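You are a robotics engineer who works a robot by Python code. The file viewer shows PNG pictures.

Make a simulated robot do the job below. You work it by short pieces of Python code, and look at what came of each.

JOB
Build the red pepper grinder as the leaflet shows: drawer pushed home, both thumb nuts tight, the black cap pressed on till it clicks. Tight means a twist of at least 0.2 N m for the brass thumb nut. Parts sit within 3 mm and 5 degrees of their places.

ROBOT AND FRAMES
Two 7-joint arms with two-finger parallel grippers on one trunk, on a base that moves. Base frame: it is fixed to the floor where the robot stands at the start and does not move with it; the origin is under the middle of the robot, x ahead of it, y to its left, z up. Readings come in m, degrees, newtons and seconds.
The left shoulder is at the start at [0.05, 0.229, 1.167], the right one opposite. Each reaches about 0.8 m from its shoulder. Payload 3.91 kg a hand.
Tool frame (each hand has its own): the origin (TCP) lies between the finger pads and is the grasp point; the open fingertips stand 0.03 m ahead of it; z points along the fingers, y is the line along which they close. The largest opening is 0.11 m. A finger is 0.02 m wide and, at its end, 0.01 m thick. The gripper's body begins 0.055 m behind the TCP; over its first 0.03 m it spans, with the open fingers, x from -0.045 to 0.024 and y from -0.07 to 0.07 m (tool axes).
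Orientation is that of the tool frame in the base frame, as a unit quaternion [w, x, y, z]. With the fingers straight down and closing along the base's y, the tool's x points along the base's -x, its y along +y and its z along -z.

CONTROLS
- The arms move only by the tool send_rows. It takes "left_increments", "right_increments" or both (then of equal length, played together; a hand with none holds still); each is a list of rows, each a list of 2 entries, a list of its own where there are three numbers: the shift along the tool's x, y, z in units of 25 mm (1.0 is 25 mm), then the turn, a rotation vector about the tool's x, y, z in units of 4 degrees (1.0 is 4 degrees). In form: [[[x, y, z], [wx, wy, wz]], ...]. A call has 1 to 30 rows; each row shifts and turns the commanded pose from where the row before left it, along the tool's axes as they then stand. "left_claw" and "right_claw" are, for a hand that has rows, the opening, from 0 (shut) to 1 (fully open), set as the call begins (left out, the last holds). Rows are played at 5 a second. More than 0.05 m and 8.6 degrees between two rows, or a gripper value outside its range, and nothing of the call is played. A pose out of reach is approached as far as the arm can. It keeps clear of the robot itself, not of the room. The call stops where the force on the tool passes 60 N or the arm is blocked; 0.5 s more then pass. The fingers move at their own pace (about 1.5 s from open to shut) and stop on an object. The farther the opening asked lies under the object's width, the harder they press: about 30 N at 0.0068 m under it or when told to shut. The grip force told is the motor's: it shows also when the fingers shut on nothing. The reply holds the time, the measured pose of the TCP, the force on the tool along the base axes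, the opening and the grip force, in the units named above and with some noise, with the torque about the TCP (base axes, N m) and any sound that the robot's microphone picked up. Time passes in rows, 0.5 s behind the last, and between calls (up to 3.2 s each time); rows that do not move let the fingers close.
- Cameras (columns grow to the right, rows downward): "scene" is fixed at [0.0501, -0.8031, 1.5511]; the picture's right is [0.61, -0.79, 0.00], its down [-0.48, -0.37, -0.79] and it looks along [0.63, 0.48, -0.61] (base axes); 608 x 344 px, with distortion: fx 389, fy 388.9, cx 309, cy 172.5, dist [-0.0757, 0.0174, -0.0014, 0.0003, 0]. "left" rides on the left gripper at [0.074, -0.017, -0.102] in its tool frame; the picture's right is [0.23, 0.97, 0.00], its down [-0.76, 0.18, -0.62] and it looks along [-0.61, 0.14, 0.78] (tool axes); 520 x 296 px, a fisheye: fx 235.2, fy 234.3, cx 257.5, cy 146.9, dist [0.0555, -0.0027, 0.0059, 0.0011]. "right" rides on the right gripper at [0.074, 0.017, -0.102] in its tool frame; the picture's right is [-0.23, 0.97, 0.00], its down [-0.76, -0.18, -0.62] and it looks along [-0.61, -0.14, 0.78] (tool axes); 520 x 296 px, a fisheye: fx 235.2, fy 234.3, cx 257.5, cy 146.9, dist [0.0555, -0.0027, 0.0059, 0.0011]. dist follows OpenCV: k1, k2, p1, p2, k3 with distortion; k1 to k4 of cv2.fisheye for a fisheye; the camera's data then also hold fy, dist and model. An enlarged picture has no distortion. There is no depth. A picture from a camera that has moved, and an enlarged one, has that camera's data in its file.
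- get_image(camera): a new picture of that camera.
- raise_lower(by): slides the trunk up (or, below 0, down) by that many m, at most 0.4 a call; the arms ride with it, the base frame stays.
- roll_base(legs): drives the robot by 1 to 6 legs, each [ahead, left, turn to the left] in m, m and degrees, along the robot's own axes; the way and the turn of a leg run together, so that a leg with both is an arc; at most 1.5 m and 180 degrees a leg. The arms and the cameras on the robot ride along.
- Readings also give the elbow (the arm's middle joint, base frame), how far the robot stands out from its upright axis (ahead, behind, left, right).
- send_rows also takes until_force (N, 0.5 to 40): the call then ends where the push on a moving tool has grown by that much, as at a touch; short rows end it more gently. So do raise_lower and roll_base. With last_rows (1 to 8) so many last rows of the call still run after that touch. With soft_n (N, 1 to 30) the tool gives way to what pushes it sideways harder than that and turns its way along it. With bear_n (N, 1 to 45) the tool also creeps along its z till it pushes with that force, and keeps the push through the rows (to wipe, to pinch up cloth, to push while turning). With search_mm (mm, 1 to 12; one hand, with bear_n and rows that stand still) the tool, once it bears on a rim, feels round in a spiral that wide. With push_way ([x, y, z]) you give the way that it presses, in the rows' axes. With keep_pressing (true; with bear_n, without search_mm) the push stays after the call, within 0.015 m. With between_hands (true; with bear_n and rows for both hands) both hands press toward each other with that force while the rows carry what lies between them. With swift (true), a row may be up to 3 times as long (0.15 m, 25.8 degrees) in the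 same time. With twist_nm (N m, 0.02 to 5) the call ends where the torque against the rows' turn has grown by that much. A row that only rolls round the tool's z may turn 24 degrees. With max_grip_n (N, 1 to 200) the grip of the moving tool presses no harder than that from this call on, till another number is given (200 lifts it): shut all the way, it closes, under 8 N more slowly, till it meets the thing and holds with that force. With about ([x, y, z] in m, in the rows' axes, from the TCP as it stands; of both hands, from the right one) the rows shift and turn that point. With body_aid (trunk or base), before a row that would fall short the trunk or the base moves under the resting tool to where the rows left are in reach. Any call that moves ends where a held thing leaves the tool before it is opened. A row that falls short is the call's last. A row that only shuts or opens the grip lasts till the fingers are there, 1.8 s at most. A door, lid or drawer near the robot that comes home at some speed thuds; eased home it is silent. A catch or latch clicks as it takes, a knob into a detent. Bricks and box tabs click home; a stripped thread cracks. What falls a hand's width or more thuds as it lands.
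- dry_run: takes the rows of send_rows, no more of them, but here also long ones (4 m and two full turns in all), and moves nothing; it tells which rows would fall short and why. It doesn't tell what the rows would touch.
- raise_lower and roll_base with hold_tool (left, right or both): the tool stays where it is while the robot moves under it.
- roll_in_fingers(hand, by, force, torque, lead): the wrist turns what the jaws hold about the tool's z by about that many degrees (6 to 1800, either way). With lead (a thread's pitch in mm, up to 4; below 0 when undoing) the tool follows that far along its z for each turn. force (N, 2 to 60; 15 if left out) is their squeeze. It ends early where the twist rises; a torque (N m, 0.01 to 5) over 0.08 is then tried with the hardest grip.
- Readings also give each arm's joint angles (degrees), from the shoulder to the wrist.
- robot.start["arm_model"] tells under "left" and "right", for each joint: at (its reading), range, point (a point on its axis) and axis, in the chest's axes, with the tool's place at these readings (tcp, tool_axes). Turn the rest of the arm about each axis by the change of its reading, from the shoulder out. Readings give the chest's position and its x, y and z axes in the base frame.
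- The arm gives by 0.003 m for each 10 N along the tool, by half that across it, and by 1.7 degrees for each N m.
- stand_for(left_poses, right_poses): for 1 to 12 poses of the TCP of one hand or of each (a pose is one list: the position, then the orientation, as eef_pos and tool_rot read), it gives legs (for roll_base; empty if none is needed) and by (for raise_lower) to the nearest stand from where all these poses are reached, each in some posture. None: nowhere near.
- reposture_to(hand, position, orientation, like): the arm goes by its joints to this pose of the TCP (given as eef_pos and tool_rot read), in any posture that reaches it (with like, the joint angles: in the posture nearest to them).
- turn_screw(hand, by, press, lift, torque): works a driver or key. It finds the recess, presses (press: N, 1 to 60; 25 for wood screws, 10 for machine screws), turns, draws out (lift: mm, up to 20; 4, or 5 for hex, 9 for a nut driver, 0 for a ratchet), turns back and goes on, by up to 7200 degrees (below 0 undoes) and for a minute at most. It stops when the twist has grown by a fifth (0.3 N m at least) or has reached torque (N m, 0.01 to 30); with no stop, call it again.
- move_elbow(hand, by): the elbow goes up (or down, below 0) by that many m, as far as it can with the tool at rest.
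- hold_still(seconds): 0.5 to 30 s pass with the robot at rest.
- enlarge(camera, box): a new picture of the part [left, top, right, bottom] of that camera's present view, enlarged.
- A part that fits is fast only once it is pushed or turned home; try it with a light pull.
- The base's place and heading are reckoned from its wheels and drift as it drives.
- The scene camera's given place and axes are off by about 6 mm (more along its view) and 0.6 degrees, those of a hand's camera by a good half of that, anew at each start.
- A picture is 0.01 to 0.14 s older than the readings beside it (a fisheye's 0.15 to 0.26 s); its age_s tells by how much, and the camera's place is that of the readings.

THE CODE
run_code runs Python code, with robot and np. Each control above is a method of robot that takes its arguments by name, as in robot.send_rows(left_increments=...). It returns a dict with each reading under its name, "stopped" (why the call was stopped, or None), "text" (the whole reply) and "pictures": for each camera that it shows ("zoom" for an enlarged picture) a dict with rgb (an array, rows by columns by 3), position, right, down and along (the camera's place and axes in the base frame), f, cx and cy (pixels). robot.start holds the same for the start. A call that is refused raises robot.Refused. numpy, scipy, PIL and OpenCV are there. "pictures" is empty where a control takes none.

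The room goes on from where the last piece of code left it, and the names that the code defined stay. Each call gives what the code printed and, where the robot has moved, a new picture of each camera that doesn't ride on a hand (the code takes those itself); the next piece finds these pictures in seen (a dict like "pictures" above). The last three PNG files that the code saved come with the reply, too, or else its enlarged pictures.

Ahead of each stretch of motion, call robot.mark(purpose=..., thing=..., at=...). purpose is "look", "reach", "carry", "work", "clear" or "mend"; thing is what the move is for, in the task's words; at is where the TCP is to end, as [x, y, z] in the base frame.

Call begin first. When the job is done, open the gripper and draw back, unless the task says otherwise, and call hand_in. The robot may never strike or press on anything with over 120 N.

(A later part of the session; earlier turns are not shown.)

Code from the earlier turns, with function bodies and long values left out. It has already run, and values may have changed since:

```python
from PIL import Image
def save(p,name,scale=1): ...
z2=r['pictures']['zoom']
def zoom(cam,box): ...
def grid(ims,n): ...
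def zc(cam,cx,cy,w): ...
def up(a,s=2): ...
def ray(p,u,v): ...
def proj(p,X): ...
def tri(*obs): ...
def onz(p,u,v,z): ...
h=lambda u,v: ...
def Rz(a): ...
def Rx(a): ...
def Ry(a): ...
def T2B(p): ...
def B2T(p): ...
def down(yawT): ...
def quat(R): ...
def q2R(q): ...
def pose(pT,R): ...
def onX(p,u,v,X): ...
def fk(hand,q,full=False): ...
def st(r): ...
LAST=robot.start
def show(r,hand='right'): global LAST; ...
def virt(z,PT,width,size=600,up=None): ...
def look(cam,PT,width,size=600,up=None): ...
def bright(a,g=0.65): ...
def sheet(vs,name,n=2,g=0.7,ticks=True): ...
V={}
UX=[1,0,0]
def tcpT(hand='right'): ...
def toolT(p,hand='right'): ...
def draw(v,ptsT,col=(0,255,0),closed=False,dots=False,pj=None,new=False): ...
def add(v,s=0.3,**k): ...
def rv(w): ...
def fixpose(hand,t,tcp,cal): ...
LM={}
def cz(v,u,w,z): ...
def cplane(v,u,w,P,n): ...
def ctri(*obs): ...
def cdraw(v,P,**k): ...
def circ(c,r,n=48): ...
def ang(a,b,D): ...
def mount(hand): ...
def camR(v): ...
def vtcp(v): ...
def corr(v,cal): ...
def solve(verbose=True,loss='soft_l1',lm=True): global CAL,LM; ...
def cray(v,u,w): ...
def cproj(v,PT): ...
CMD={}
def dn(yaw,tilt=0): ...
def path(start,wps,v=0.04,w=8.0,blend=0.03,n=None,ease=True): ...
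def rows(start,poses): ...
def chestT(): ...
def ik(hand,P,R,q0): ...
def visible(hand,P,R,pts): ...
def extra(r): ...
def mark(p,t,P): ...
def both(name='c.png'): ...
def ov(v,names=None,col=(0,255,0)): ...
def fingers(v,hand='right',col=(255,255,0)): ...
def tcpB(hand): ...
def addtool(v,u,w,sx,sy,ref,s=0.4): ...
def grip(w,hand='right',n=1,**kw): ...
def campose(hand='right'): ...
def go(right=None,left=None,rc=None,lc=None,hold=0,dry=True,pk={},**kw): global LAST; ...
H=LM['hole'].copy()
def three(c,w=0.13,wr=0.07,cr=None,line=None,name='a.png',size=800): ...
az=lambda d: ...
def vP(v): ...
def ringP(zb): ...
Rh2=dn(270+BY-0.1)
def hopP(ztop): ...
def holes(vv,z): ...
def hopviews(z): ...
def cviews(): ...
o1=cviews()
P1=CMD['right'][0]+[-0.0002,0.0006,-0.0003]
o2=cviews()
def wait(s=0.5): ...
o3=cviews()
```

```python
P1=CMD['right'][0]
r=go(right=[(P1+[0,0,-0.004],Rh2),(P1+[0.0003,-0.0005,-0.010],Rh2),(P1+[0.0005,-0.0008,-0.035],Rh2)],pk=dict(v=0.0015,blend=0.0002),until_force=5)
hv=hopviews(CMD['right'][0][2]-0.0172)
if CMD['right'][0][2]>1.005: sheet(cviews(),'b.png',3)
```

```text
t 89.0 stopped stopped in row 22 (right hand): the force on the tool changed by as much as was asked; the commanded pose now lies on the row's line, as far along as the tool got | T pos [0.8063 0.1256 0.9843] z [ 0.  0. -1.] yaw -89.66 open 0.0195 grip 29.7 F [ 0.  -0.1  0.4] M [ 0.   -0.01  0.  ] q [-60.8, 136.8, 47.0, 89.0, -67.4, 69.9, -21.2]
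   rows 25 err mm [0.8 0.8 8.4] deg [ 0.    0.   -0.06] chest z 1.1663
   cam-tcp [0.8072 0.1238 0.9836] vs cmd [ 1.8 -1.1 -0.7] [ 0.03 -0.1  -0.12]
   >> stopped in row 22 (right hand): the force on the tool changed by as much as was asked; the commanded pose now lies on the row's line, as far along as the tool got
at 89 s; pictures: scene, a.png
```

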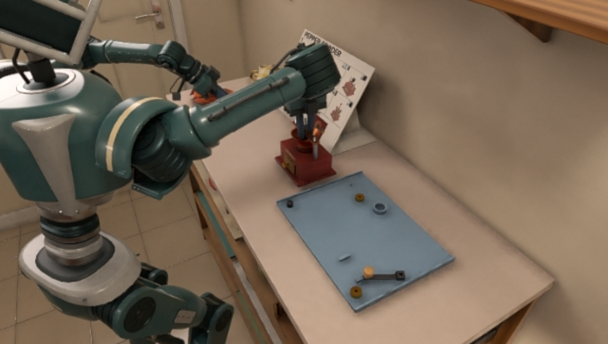

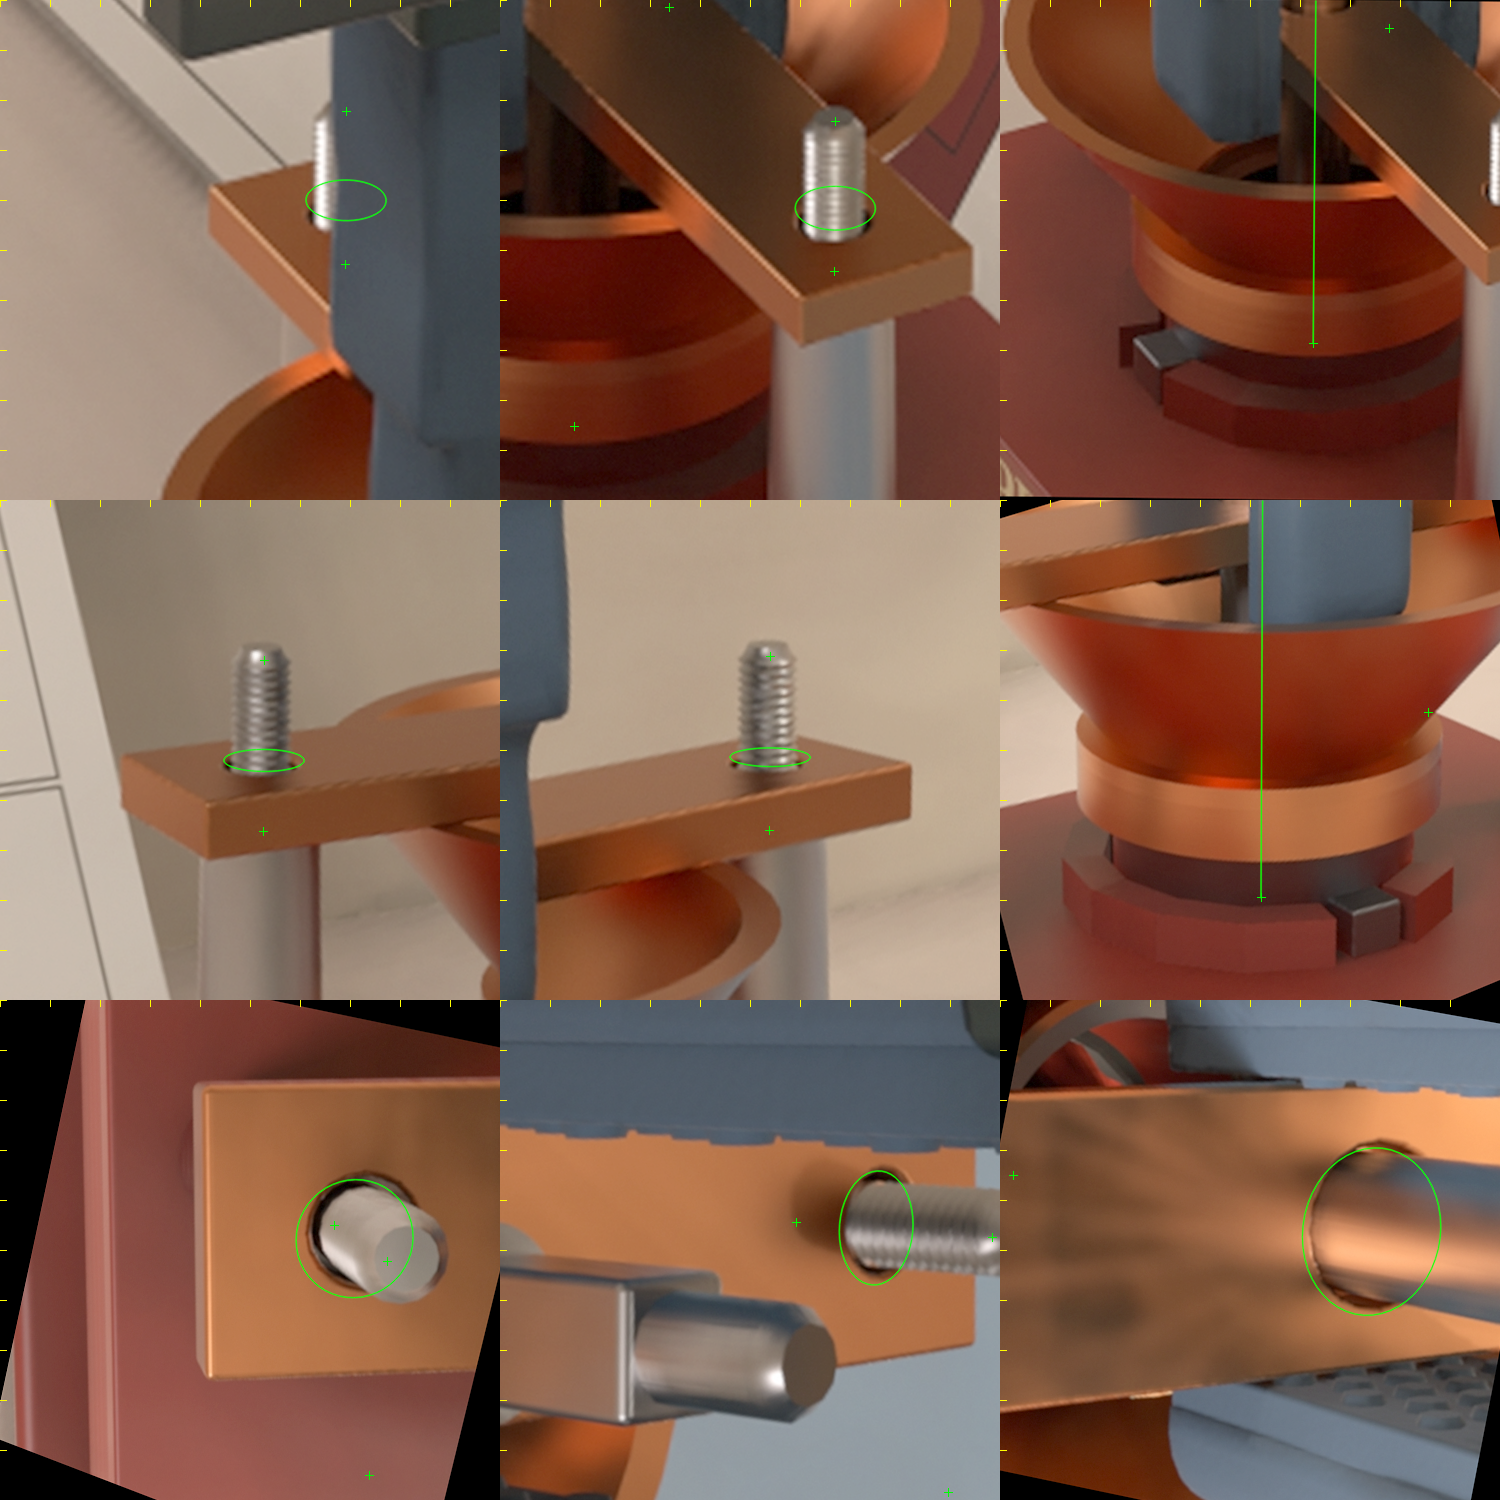

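```python
Rn=dn(243);Gn=np.array([*LM['nut2'][:2],0.8795])
BIAS=np.array([-0.0018,0.0,0])
P0=CMD['right'][0]
mark('clear','hopper',P0+[0,0,0.08])
r=grip(0.029)
r=go(right=[(P0+[0,0,0.03],Rh2)],pk=dict(v=0.03))
mark('reach','thumb nut',Gn)
r=go(right=[(P0+[0,0,0.085],Rh2),(Gn+BIAS+[0,0.02,0.17],dn(248)),(Gn+BIAS+[0,0,0.07],Rn),(Gn+BIAS+[0,0,0.008],Rn)],rc=0.04,pk=dict(v=0.035,blend=0.02),hold=3)
vs=three(LM['nut2']+[0,0,0.0],w=0.08,wr=0.08)
for vv in vs: fingers(vv)
V['l14']=ov(look('left',H+[0,0,0.045],0.16,800))
sheet(vs+[V['l14']],'a.png')
```

```text
t 89.6 stopped None | T pos [0.8063 0.1256 0.9843] z [ 0.  0. -1.] yaw -89.66 open 0.0286 grip 0.0 F [-0.3  0.1  0. ] M [-0.   -0.02  0.  ] q [-60.8, 136.8, 47.0, 89.0, -67.4, 69.9, -21.2]
t 90.6 stopped None | T pos [0.8068 0.1255 1.0135] z [ 0.  0. -1.] yaw -89.66 open 0.0286 grip 0.0 F [ 0.   0.  -0.3] M [-0.02 -0.01 -0.02] q [-57.4, 136.7, 47.5, 88.8, -65.4, 73.2, -21.9]
   rows 3 err mm [ 1.4  0.6 -0.8] deg [ 0.    0.   -0.06] chest z 1.1663
   cam-tcp [0.808  0.1245 1.0139] vs cmd [ 2.5 -0.4 -0.4] [ 0.04 -0.15 -0.06]
t 93.9 stopped None | T pos [ 0.8604 -0.0866  0.8872] z [-0.0014  0.0015 -1.    ] yaw -116.78 open 0.0398 grip 0.2 F [-0.  -1.2 -0.9] M [ 0.04  0.02 -0.01] q [-55.7, 114.1, 24.7, 86.5, -71.9, 58.7, -20.2]
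   rows 13 err mm [ 1.9  0.2 -0.3] deg [0.08 0.08 0.22] chest z 1.1668
   cam-tcp [ 0.8615 -0.0867  0.8864] vs cmd [ 2.9 -0.  -1.1] [0.08 0.11 0.12]
at 94 s; pictures: scene, a.png
```

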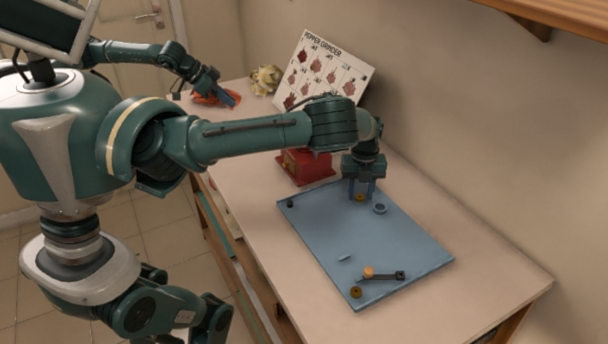

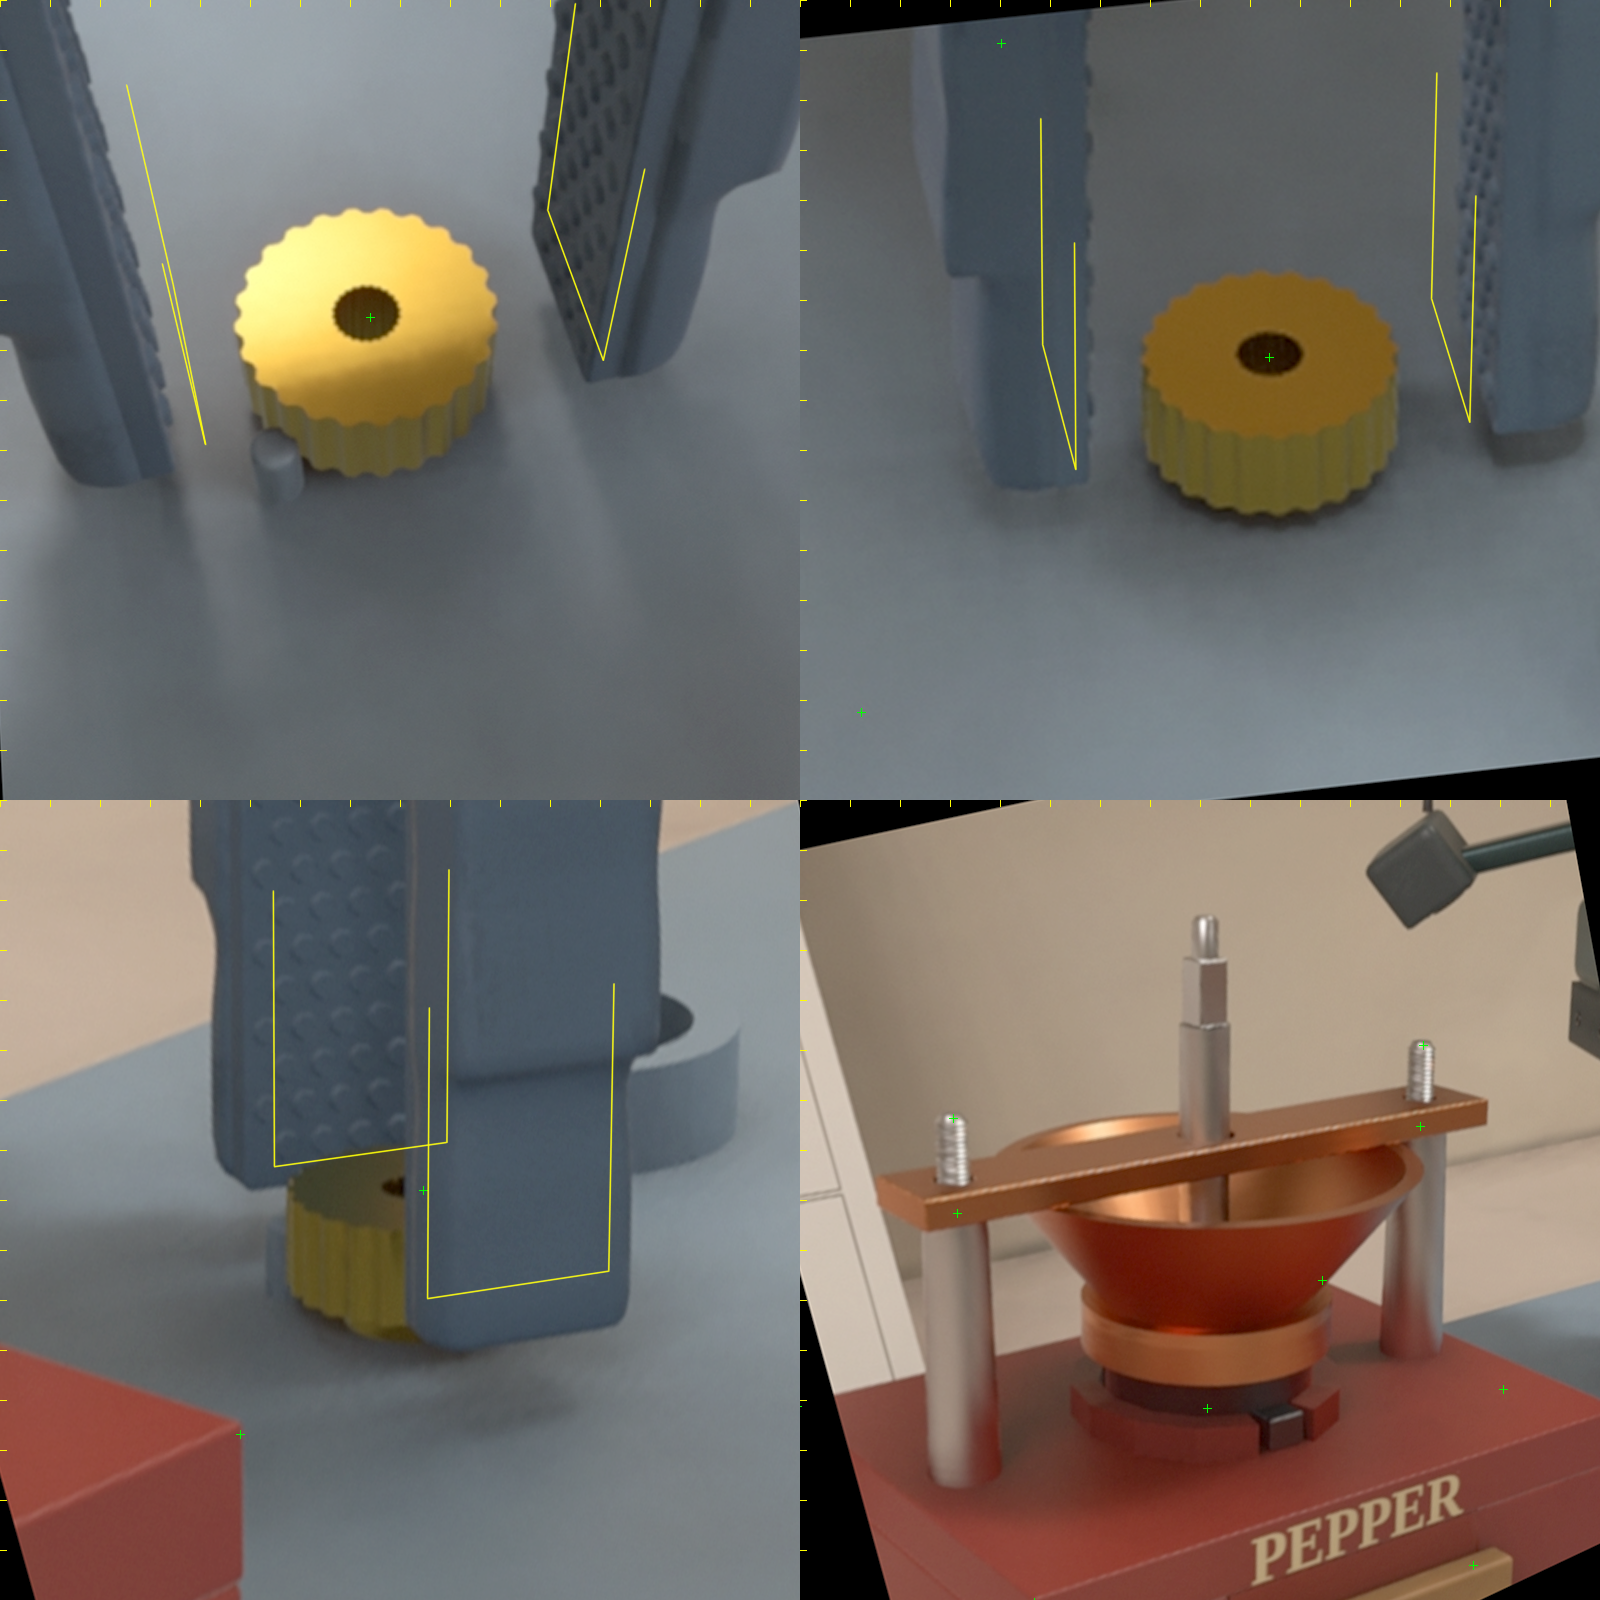

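```python
print(cz(vs[0],366,313,LM['nut2'][2])-vP(vs[0]))
add(vs[0],0.25,nut2=(366,313))
Gn2=np.array([LM['nut2'][0]-0.0026,LM['nut2'][1],0.8822])
r=go(right=[(Gn2,Rn)])
r=grip(0,n=2)
V['r15']=ov(look('right',LM['nut2'],0.06,800));V['s15']=ov(look('scene',LM['nut2'],0.06,800))
def nutP(post,zb): return np.array([LM[post][0]-0.0018,LM[post][1],zb+(0.8822-0.847)])
mark('carry','thumb nut',nutP('postL',0.976))
r=go(right=[(Gn2+[0,0,0.10],Rn),(nutP('postL',1.03)+[0.05,-0.2,0],Rn),(nutP('postL',1.03)+[0,0,0],Rn),(nutP('postL',0.984),Rn)],pk=dict(v=0.026,blend=0.02),hold=4)
def nviews(post,zc=0.985,w=0.05):
    c=np.array([*LM[post][:2],zc]);return three(c,w=w,wr=w+0.02,line=[LM[post],LM[post]+[0,0,.05]])
vs=nviews('postL');sheet(vs+[V['s15']],'a.png')
```

```text
[-0.0012 -0.0007 -0.026 ]
t 94.6 stopped None | T pos [ 0.8605 -0.0868  0.8816] z [-0.0028  0.0001 -1.    ] yaw -116.78 open 0.0398 grip 0.0 F [ 0.3 -0.2  0.1] M [ 0.02 -0.02 -0.02] q [-56.7, 114.4, 24.8, 86.3, -71.8, 57.8, -20.2]
   rows 1 err mm [ 2.8 -0.  -0.6] deg [0.   0.16 0.22] chest z 1.1669
   cam-tcp [ 0.8606 -0.087   0.8811] vs cmd [ 2.8 -0.2 -1.1] [0.13 0.1  0.21]
t 96.3 stopped None | T pos [ 0.8604 -0.088   0.8822] z [ 0.0027 -0.0029 -1.    ] yaw -117.03 open 0.0237 grip 29.7 F [ 1.5 -2.1  0.5] M [-0.12 -0.07 -0.04] q [-56.4, 114.3, 24.5, 86.5, -72.2, 57.8, -19.7]
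t 101.0 stopped None | T pos [0.8037 0.1801 1.0201] z [ 0.  0. -1.] yaw -116.78 open 0.0232 grip 30.1 F [ 0.3 -0.6  0.2] M [ 0.04 -0.   -0.03] q [-60.1, 146.7, 48.6, 80.3, -60.3, 72.9, 5.6]
   rows 19 err mm [-0.9 -0.6  0.9] deg [0.   0.   0.22] chest z 1.1666
   cam-tcp [0.8041 0.1804 1.0188] vs cmd [-0.5 -0.3 -0.4] [-0.03  0.05  0.15]
at 101 s; pictures: scene, a.png
```

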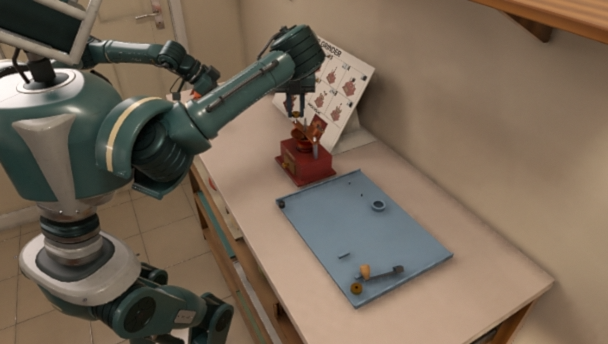

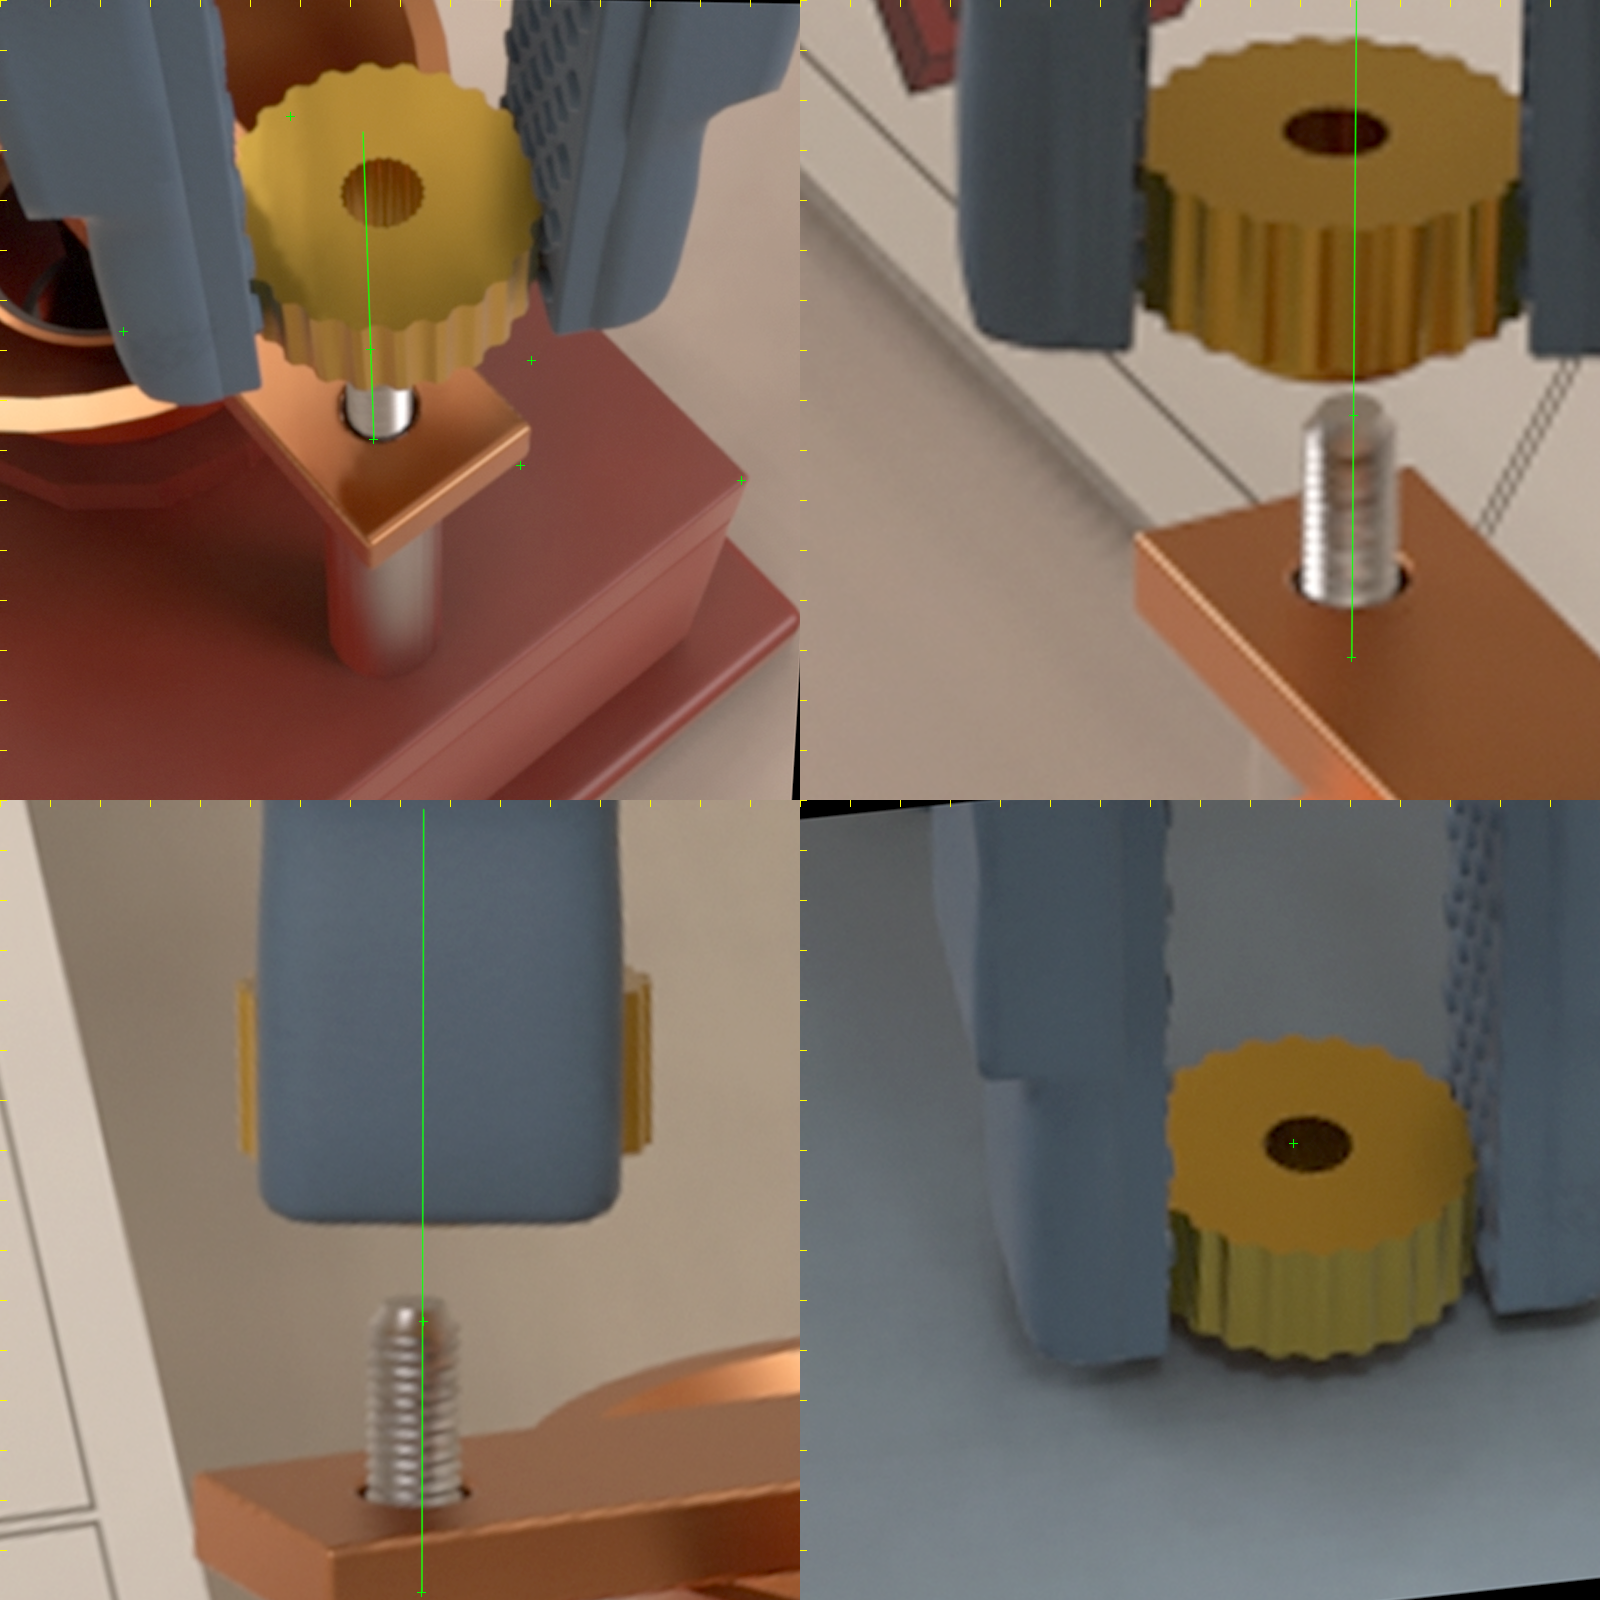

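```python
print(r['text'][-400:])
z=zoom('scene',[270,160,460,320]);z['cam']='scene';z['t']=LAST['t'];V['s16']=z
a=ov(look('scene',[0.68,-0.012,0.855],0.08));b=ov(look('scene',[0.87,-0.08,0.85],0.14));c=ov(look('scene',[0.75,-0.33,0.86],0.15))
d=ov(look('scene',[0.80,0.03,0.86],0.2))
V['s16cap'],V['s16pin'],V['s16crank']=a,b,c
sheet([a,b,c,d],'a.png')
Image.fromarray(up(grid([z2['rgb'],z['rgb']],1))).save('b.png')
```

```text
[-60.1, 146.7, 48.6, 80.3, -60.3, 72.9, 5.6]
right_elbow: [0.5925, -0.3479, 1.2888]
right joints allow a turn about the tool's z of: [160.0, -180.0]
trunk travel left (down, up): [-0.387, 0.116]
robot x, y, heading: [0.2299, -0.0315, 11.6]
stands out: [0.637, 0.295, 0.406, 0.461]
chest position: [0.2321, -0.0314, 1.1666]
chest axes: [[0.9789, 0.2044, 0.0], [-0.2044, 0.9789, 0.0], [0.0, 0.0, 1.0]]
at 101 s; pictures: a.png, b.png
```

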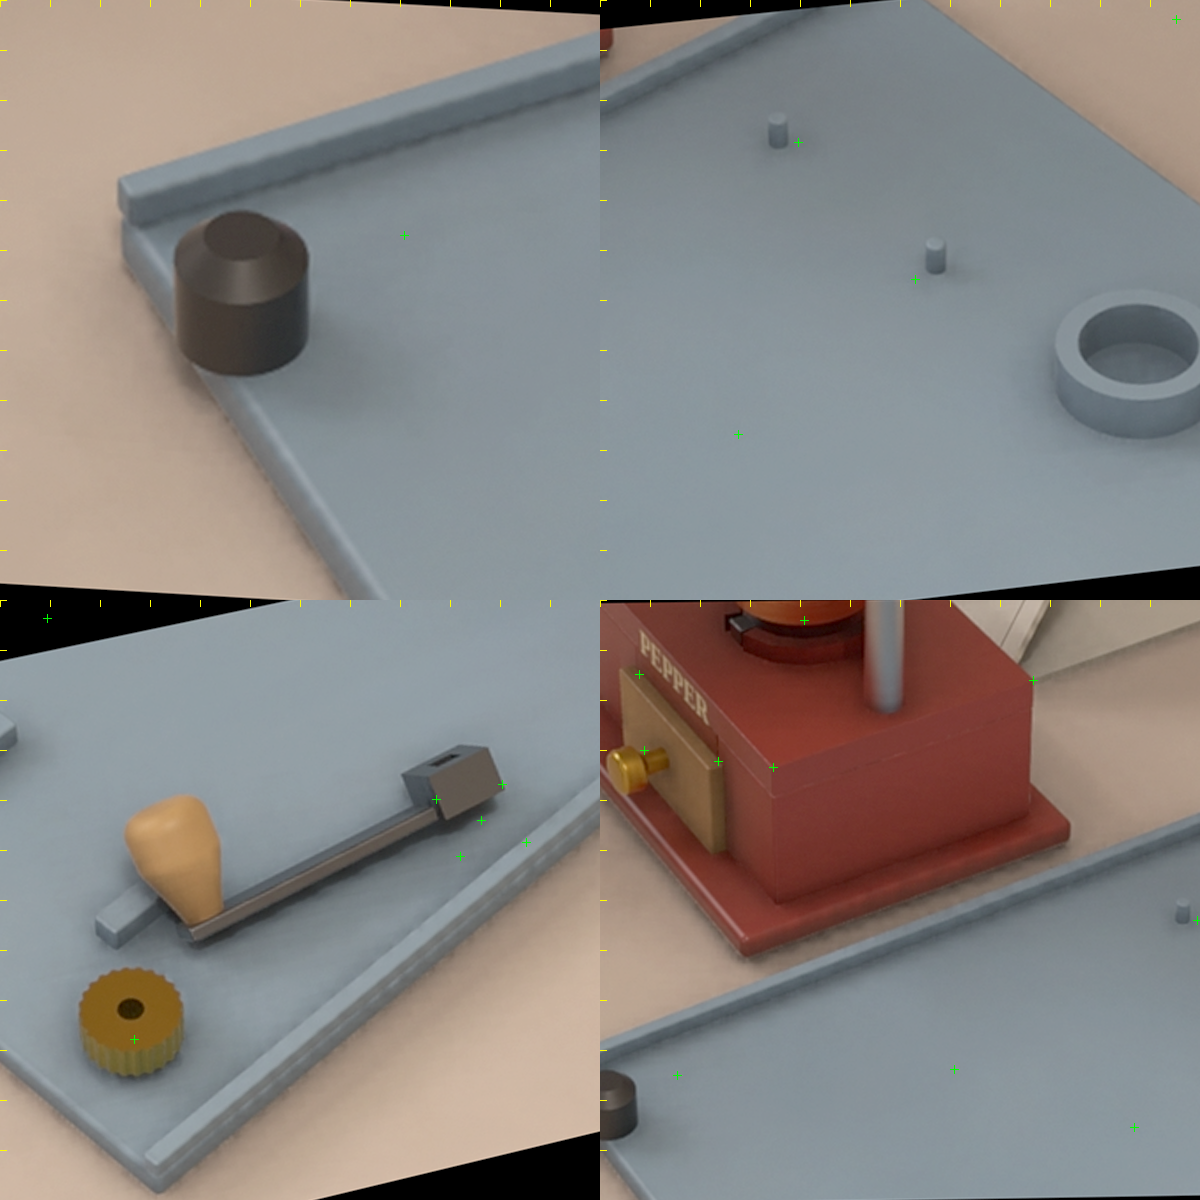

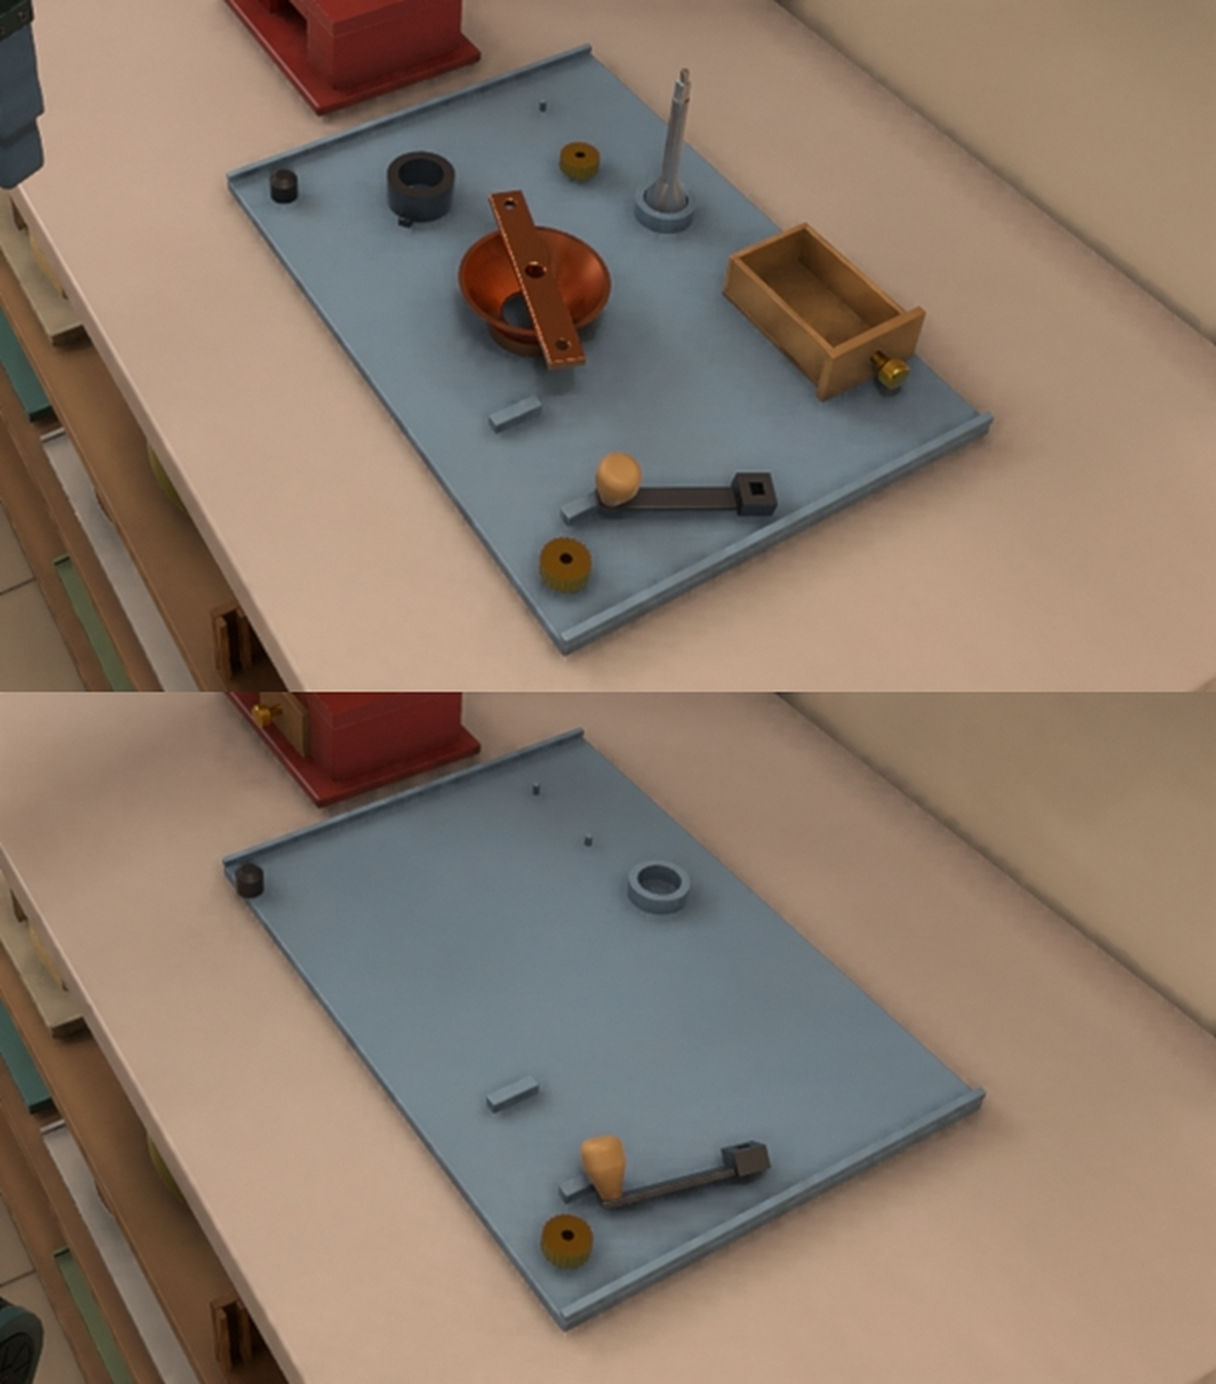

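```python
mark('carry','thumb nut',nutP('postL',0.976))
P1=CMD['right'][0]+[0.0018,0.00125,-0.0035]
r=go(right=[(P1,Rn)],hold=4,pk=dict(v=0.003))
vs=nviews('postL')
```

```text
t 102.5 stopped None | T pos [0.8067 0.1805 1.0151] z [ 0.  0. -1.] yaw -116.78 open 0.0232 grip 30.1 F [-0.3 -0.  -0.2] M [ 0.02  0.01 -0.01] q [-60.8, 146.9, 48.4, 79.8, -60.4, 72.5, 5.2]
   rows 3 err mm [ 0.3 -1.5 -0.6] deg [0.   0.   0.22] chest z 1.1666
   cam-tcp [0.8076 0.1796 1.0143] vs cmd [ 1.2 -2.3 -1.4] [ 0.02 -0.03  0.18]
at 103 s; pictures: scene, a.png
```

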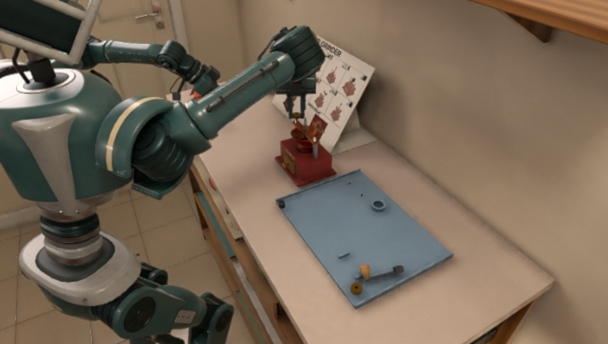

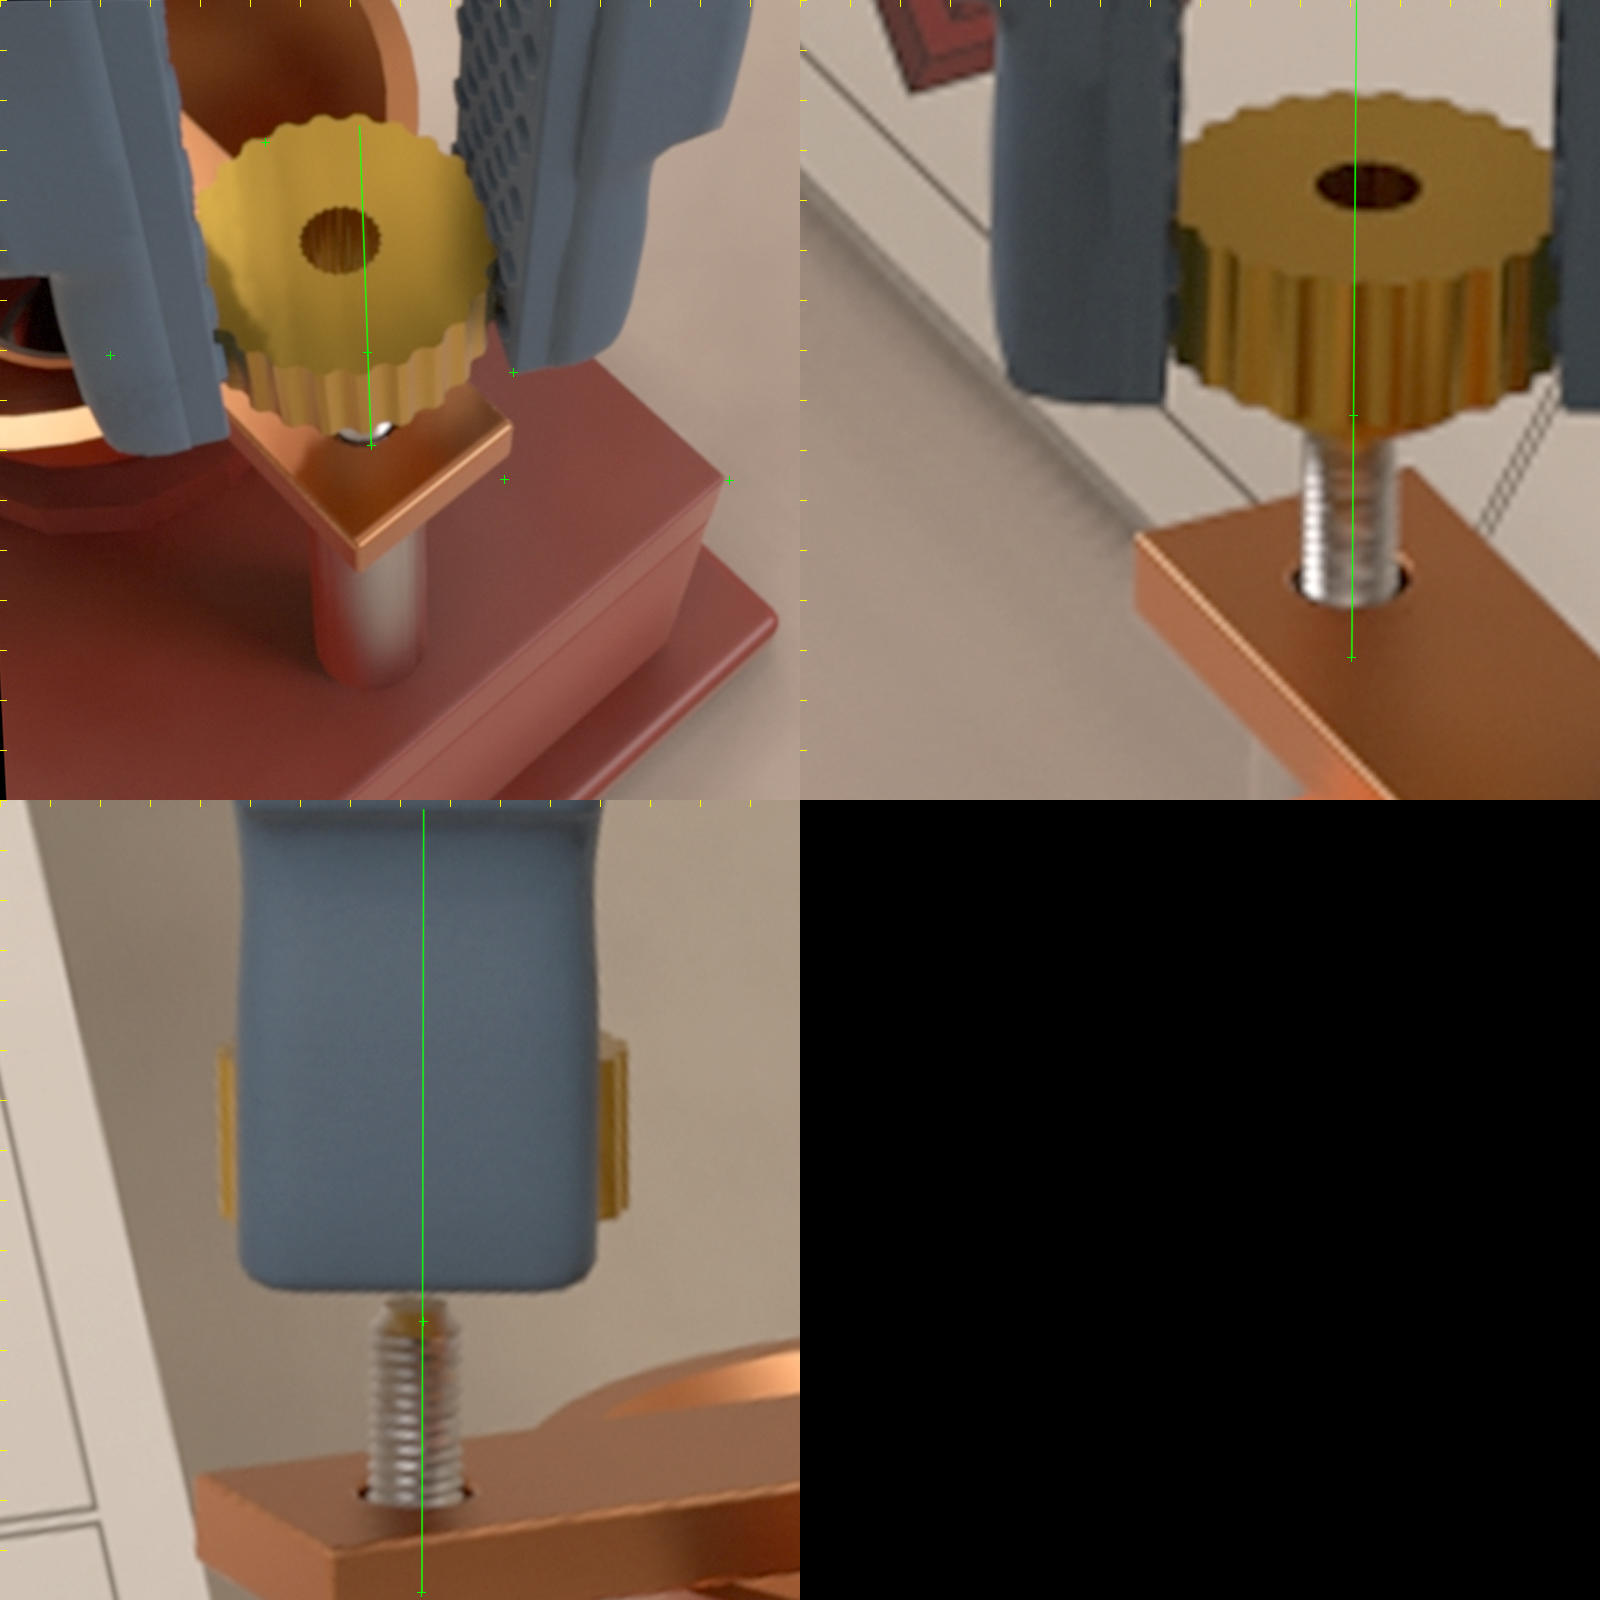

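```python
P1=CMD['right'][0]+[-0.0006,0.0007,-0.0007]
r=go(right=[(P1,Rn)],hold=6)
vs=nviews('postL')
```

```text
t 104.0 stopped None | T pos [0.8068 0.1828 1.0152] z [ 0.  0. -1.] yaw -116.78 open 0.0232 grip 29.5 F [-0.4  0.2 -0.6] M [-0.01 -0.02 -0.01] q [-60.8, 147.1, 48.5, 79.6, -60.3, 72.5, 5.3]
   rows 1 err mm [1.  0.1 0.2] deg [0.   0.   0.22] chest z 1.1666
   cam-tcp [0.8076 0.1825 1.0152] vs cmd [ 1.7 -0.1  0.2] [0.13 0.01 0.19]
at 104 s; pictures: scene, a.png
```

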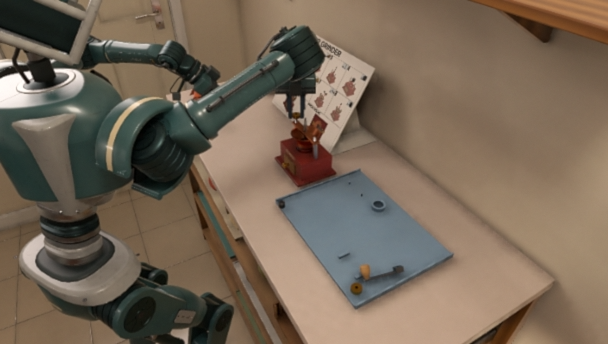

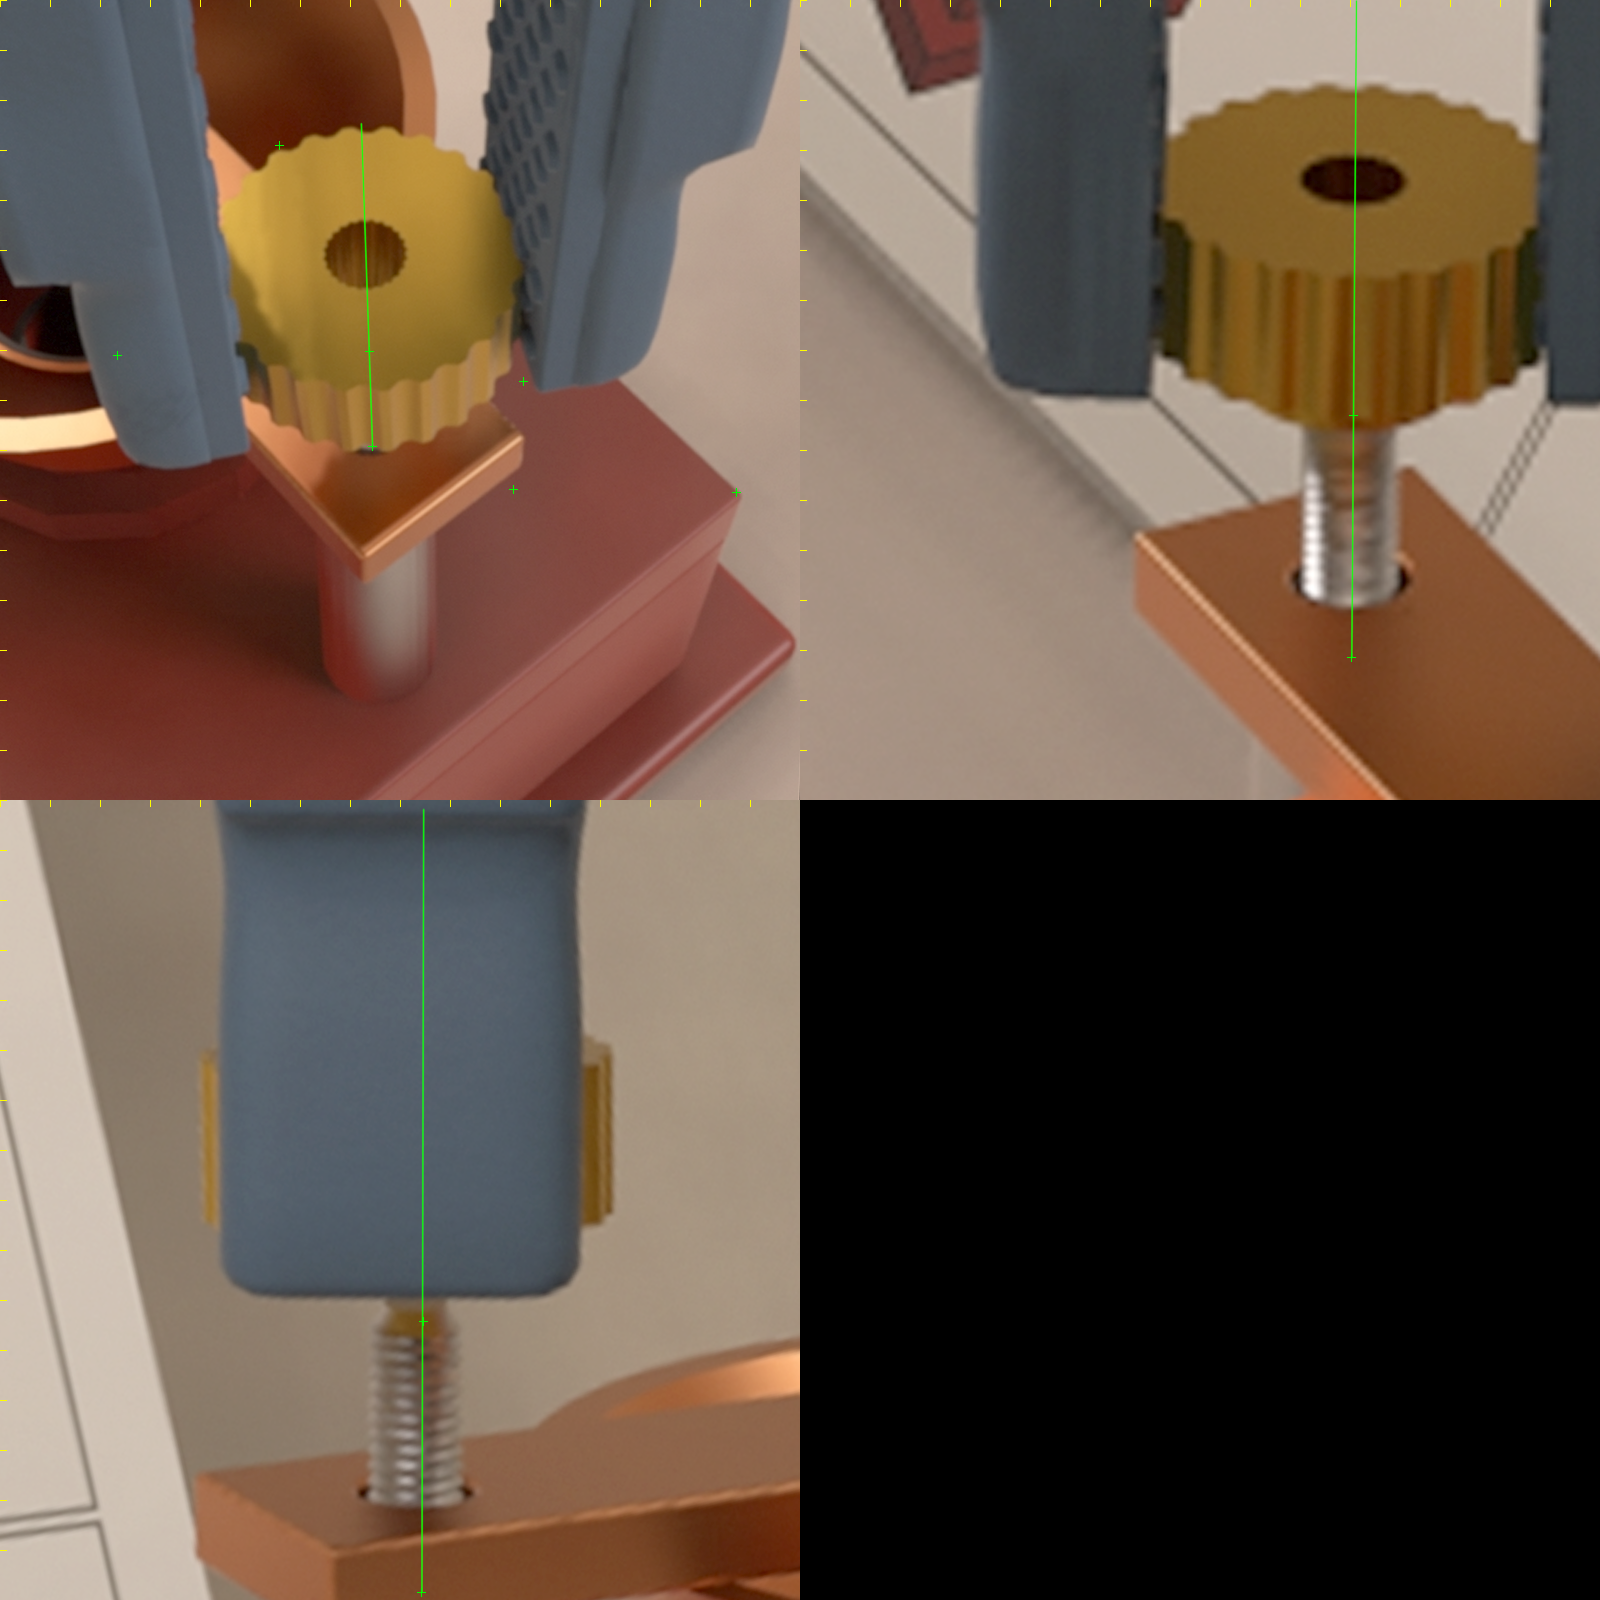

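```python
P1=CMD['right'][0]+[-0.0002,-0.0004,0]
r=go(right=[(P1+[0,0,-0.001],Rn),(P1+[0,0,-0.012],Rn)],pk=dict(v=0.001,blend=0.0002),until_force=4)
r=wait(0.5)
vs=nviews('postL',0.98)
```

```text
t 107.3 stopped stopped in row 14 (right hand): the force on the tool changed by as much as was asked; the commanded pose now lies on the row's line, as far along as the tool got | T pos [0.8056 0.1807 1.0047] z [ 0.  0. -1.] yaw -116.78 open 0.0232 grip 29.7 F [-3.1  2.1 -0.3] M [ 0.01 -0.07  0.  ] q [-62.3, 146.6, 49.2, 80.0, -61.7, 71.8, 5.9]
   rows 14 err mm [-0.  -1.5  1.7] deg [0.   0.   0.22] chest z 1.167
   cam-tcp [0.8075 0.181  1.0055] vs cmd [ 1.9 -1.2  0.8] [ 0.11 -0.01  0.2 ]
   >> stopped in row 14 (right hand): the force on the tool changed by as much as was asked; the commanded pose now lies on the row's line, as far along as the tool got
t 107.9 stopped None | T pos [0.8056 0.1807 1.0047] z [ 0.  0. -1.] yaw -116.78 open 0.0232 grip 29.8 F [-2.1  1.3  0. ] M [ 0.02 -0.02 -0.04] q [-62.3, 146.6, 49.2, 80.0, -61.7, 71.8, 5.9]
at 108 s; pictures: scene, a.png
```

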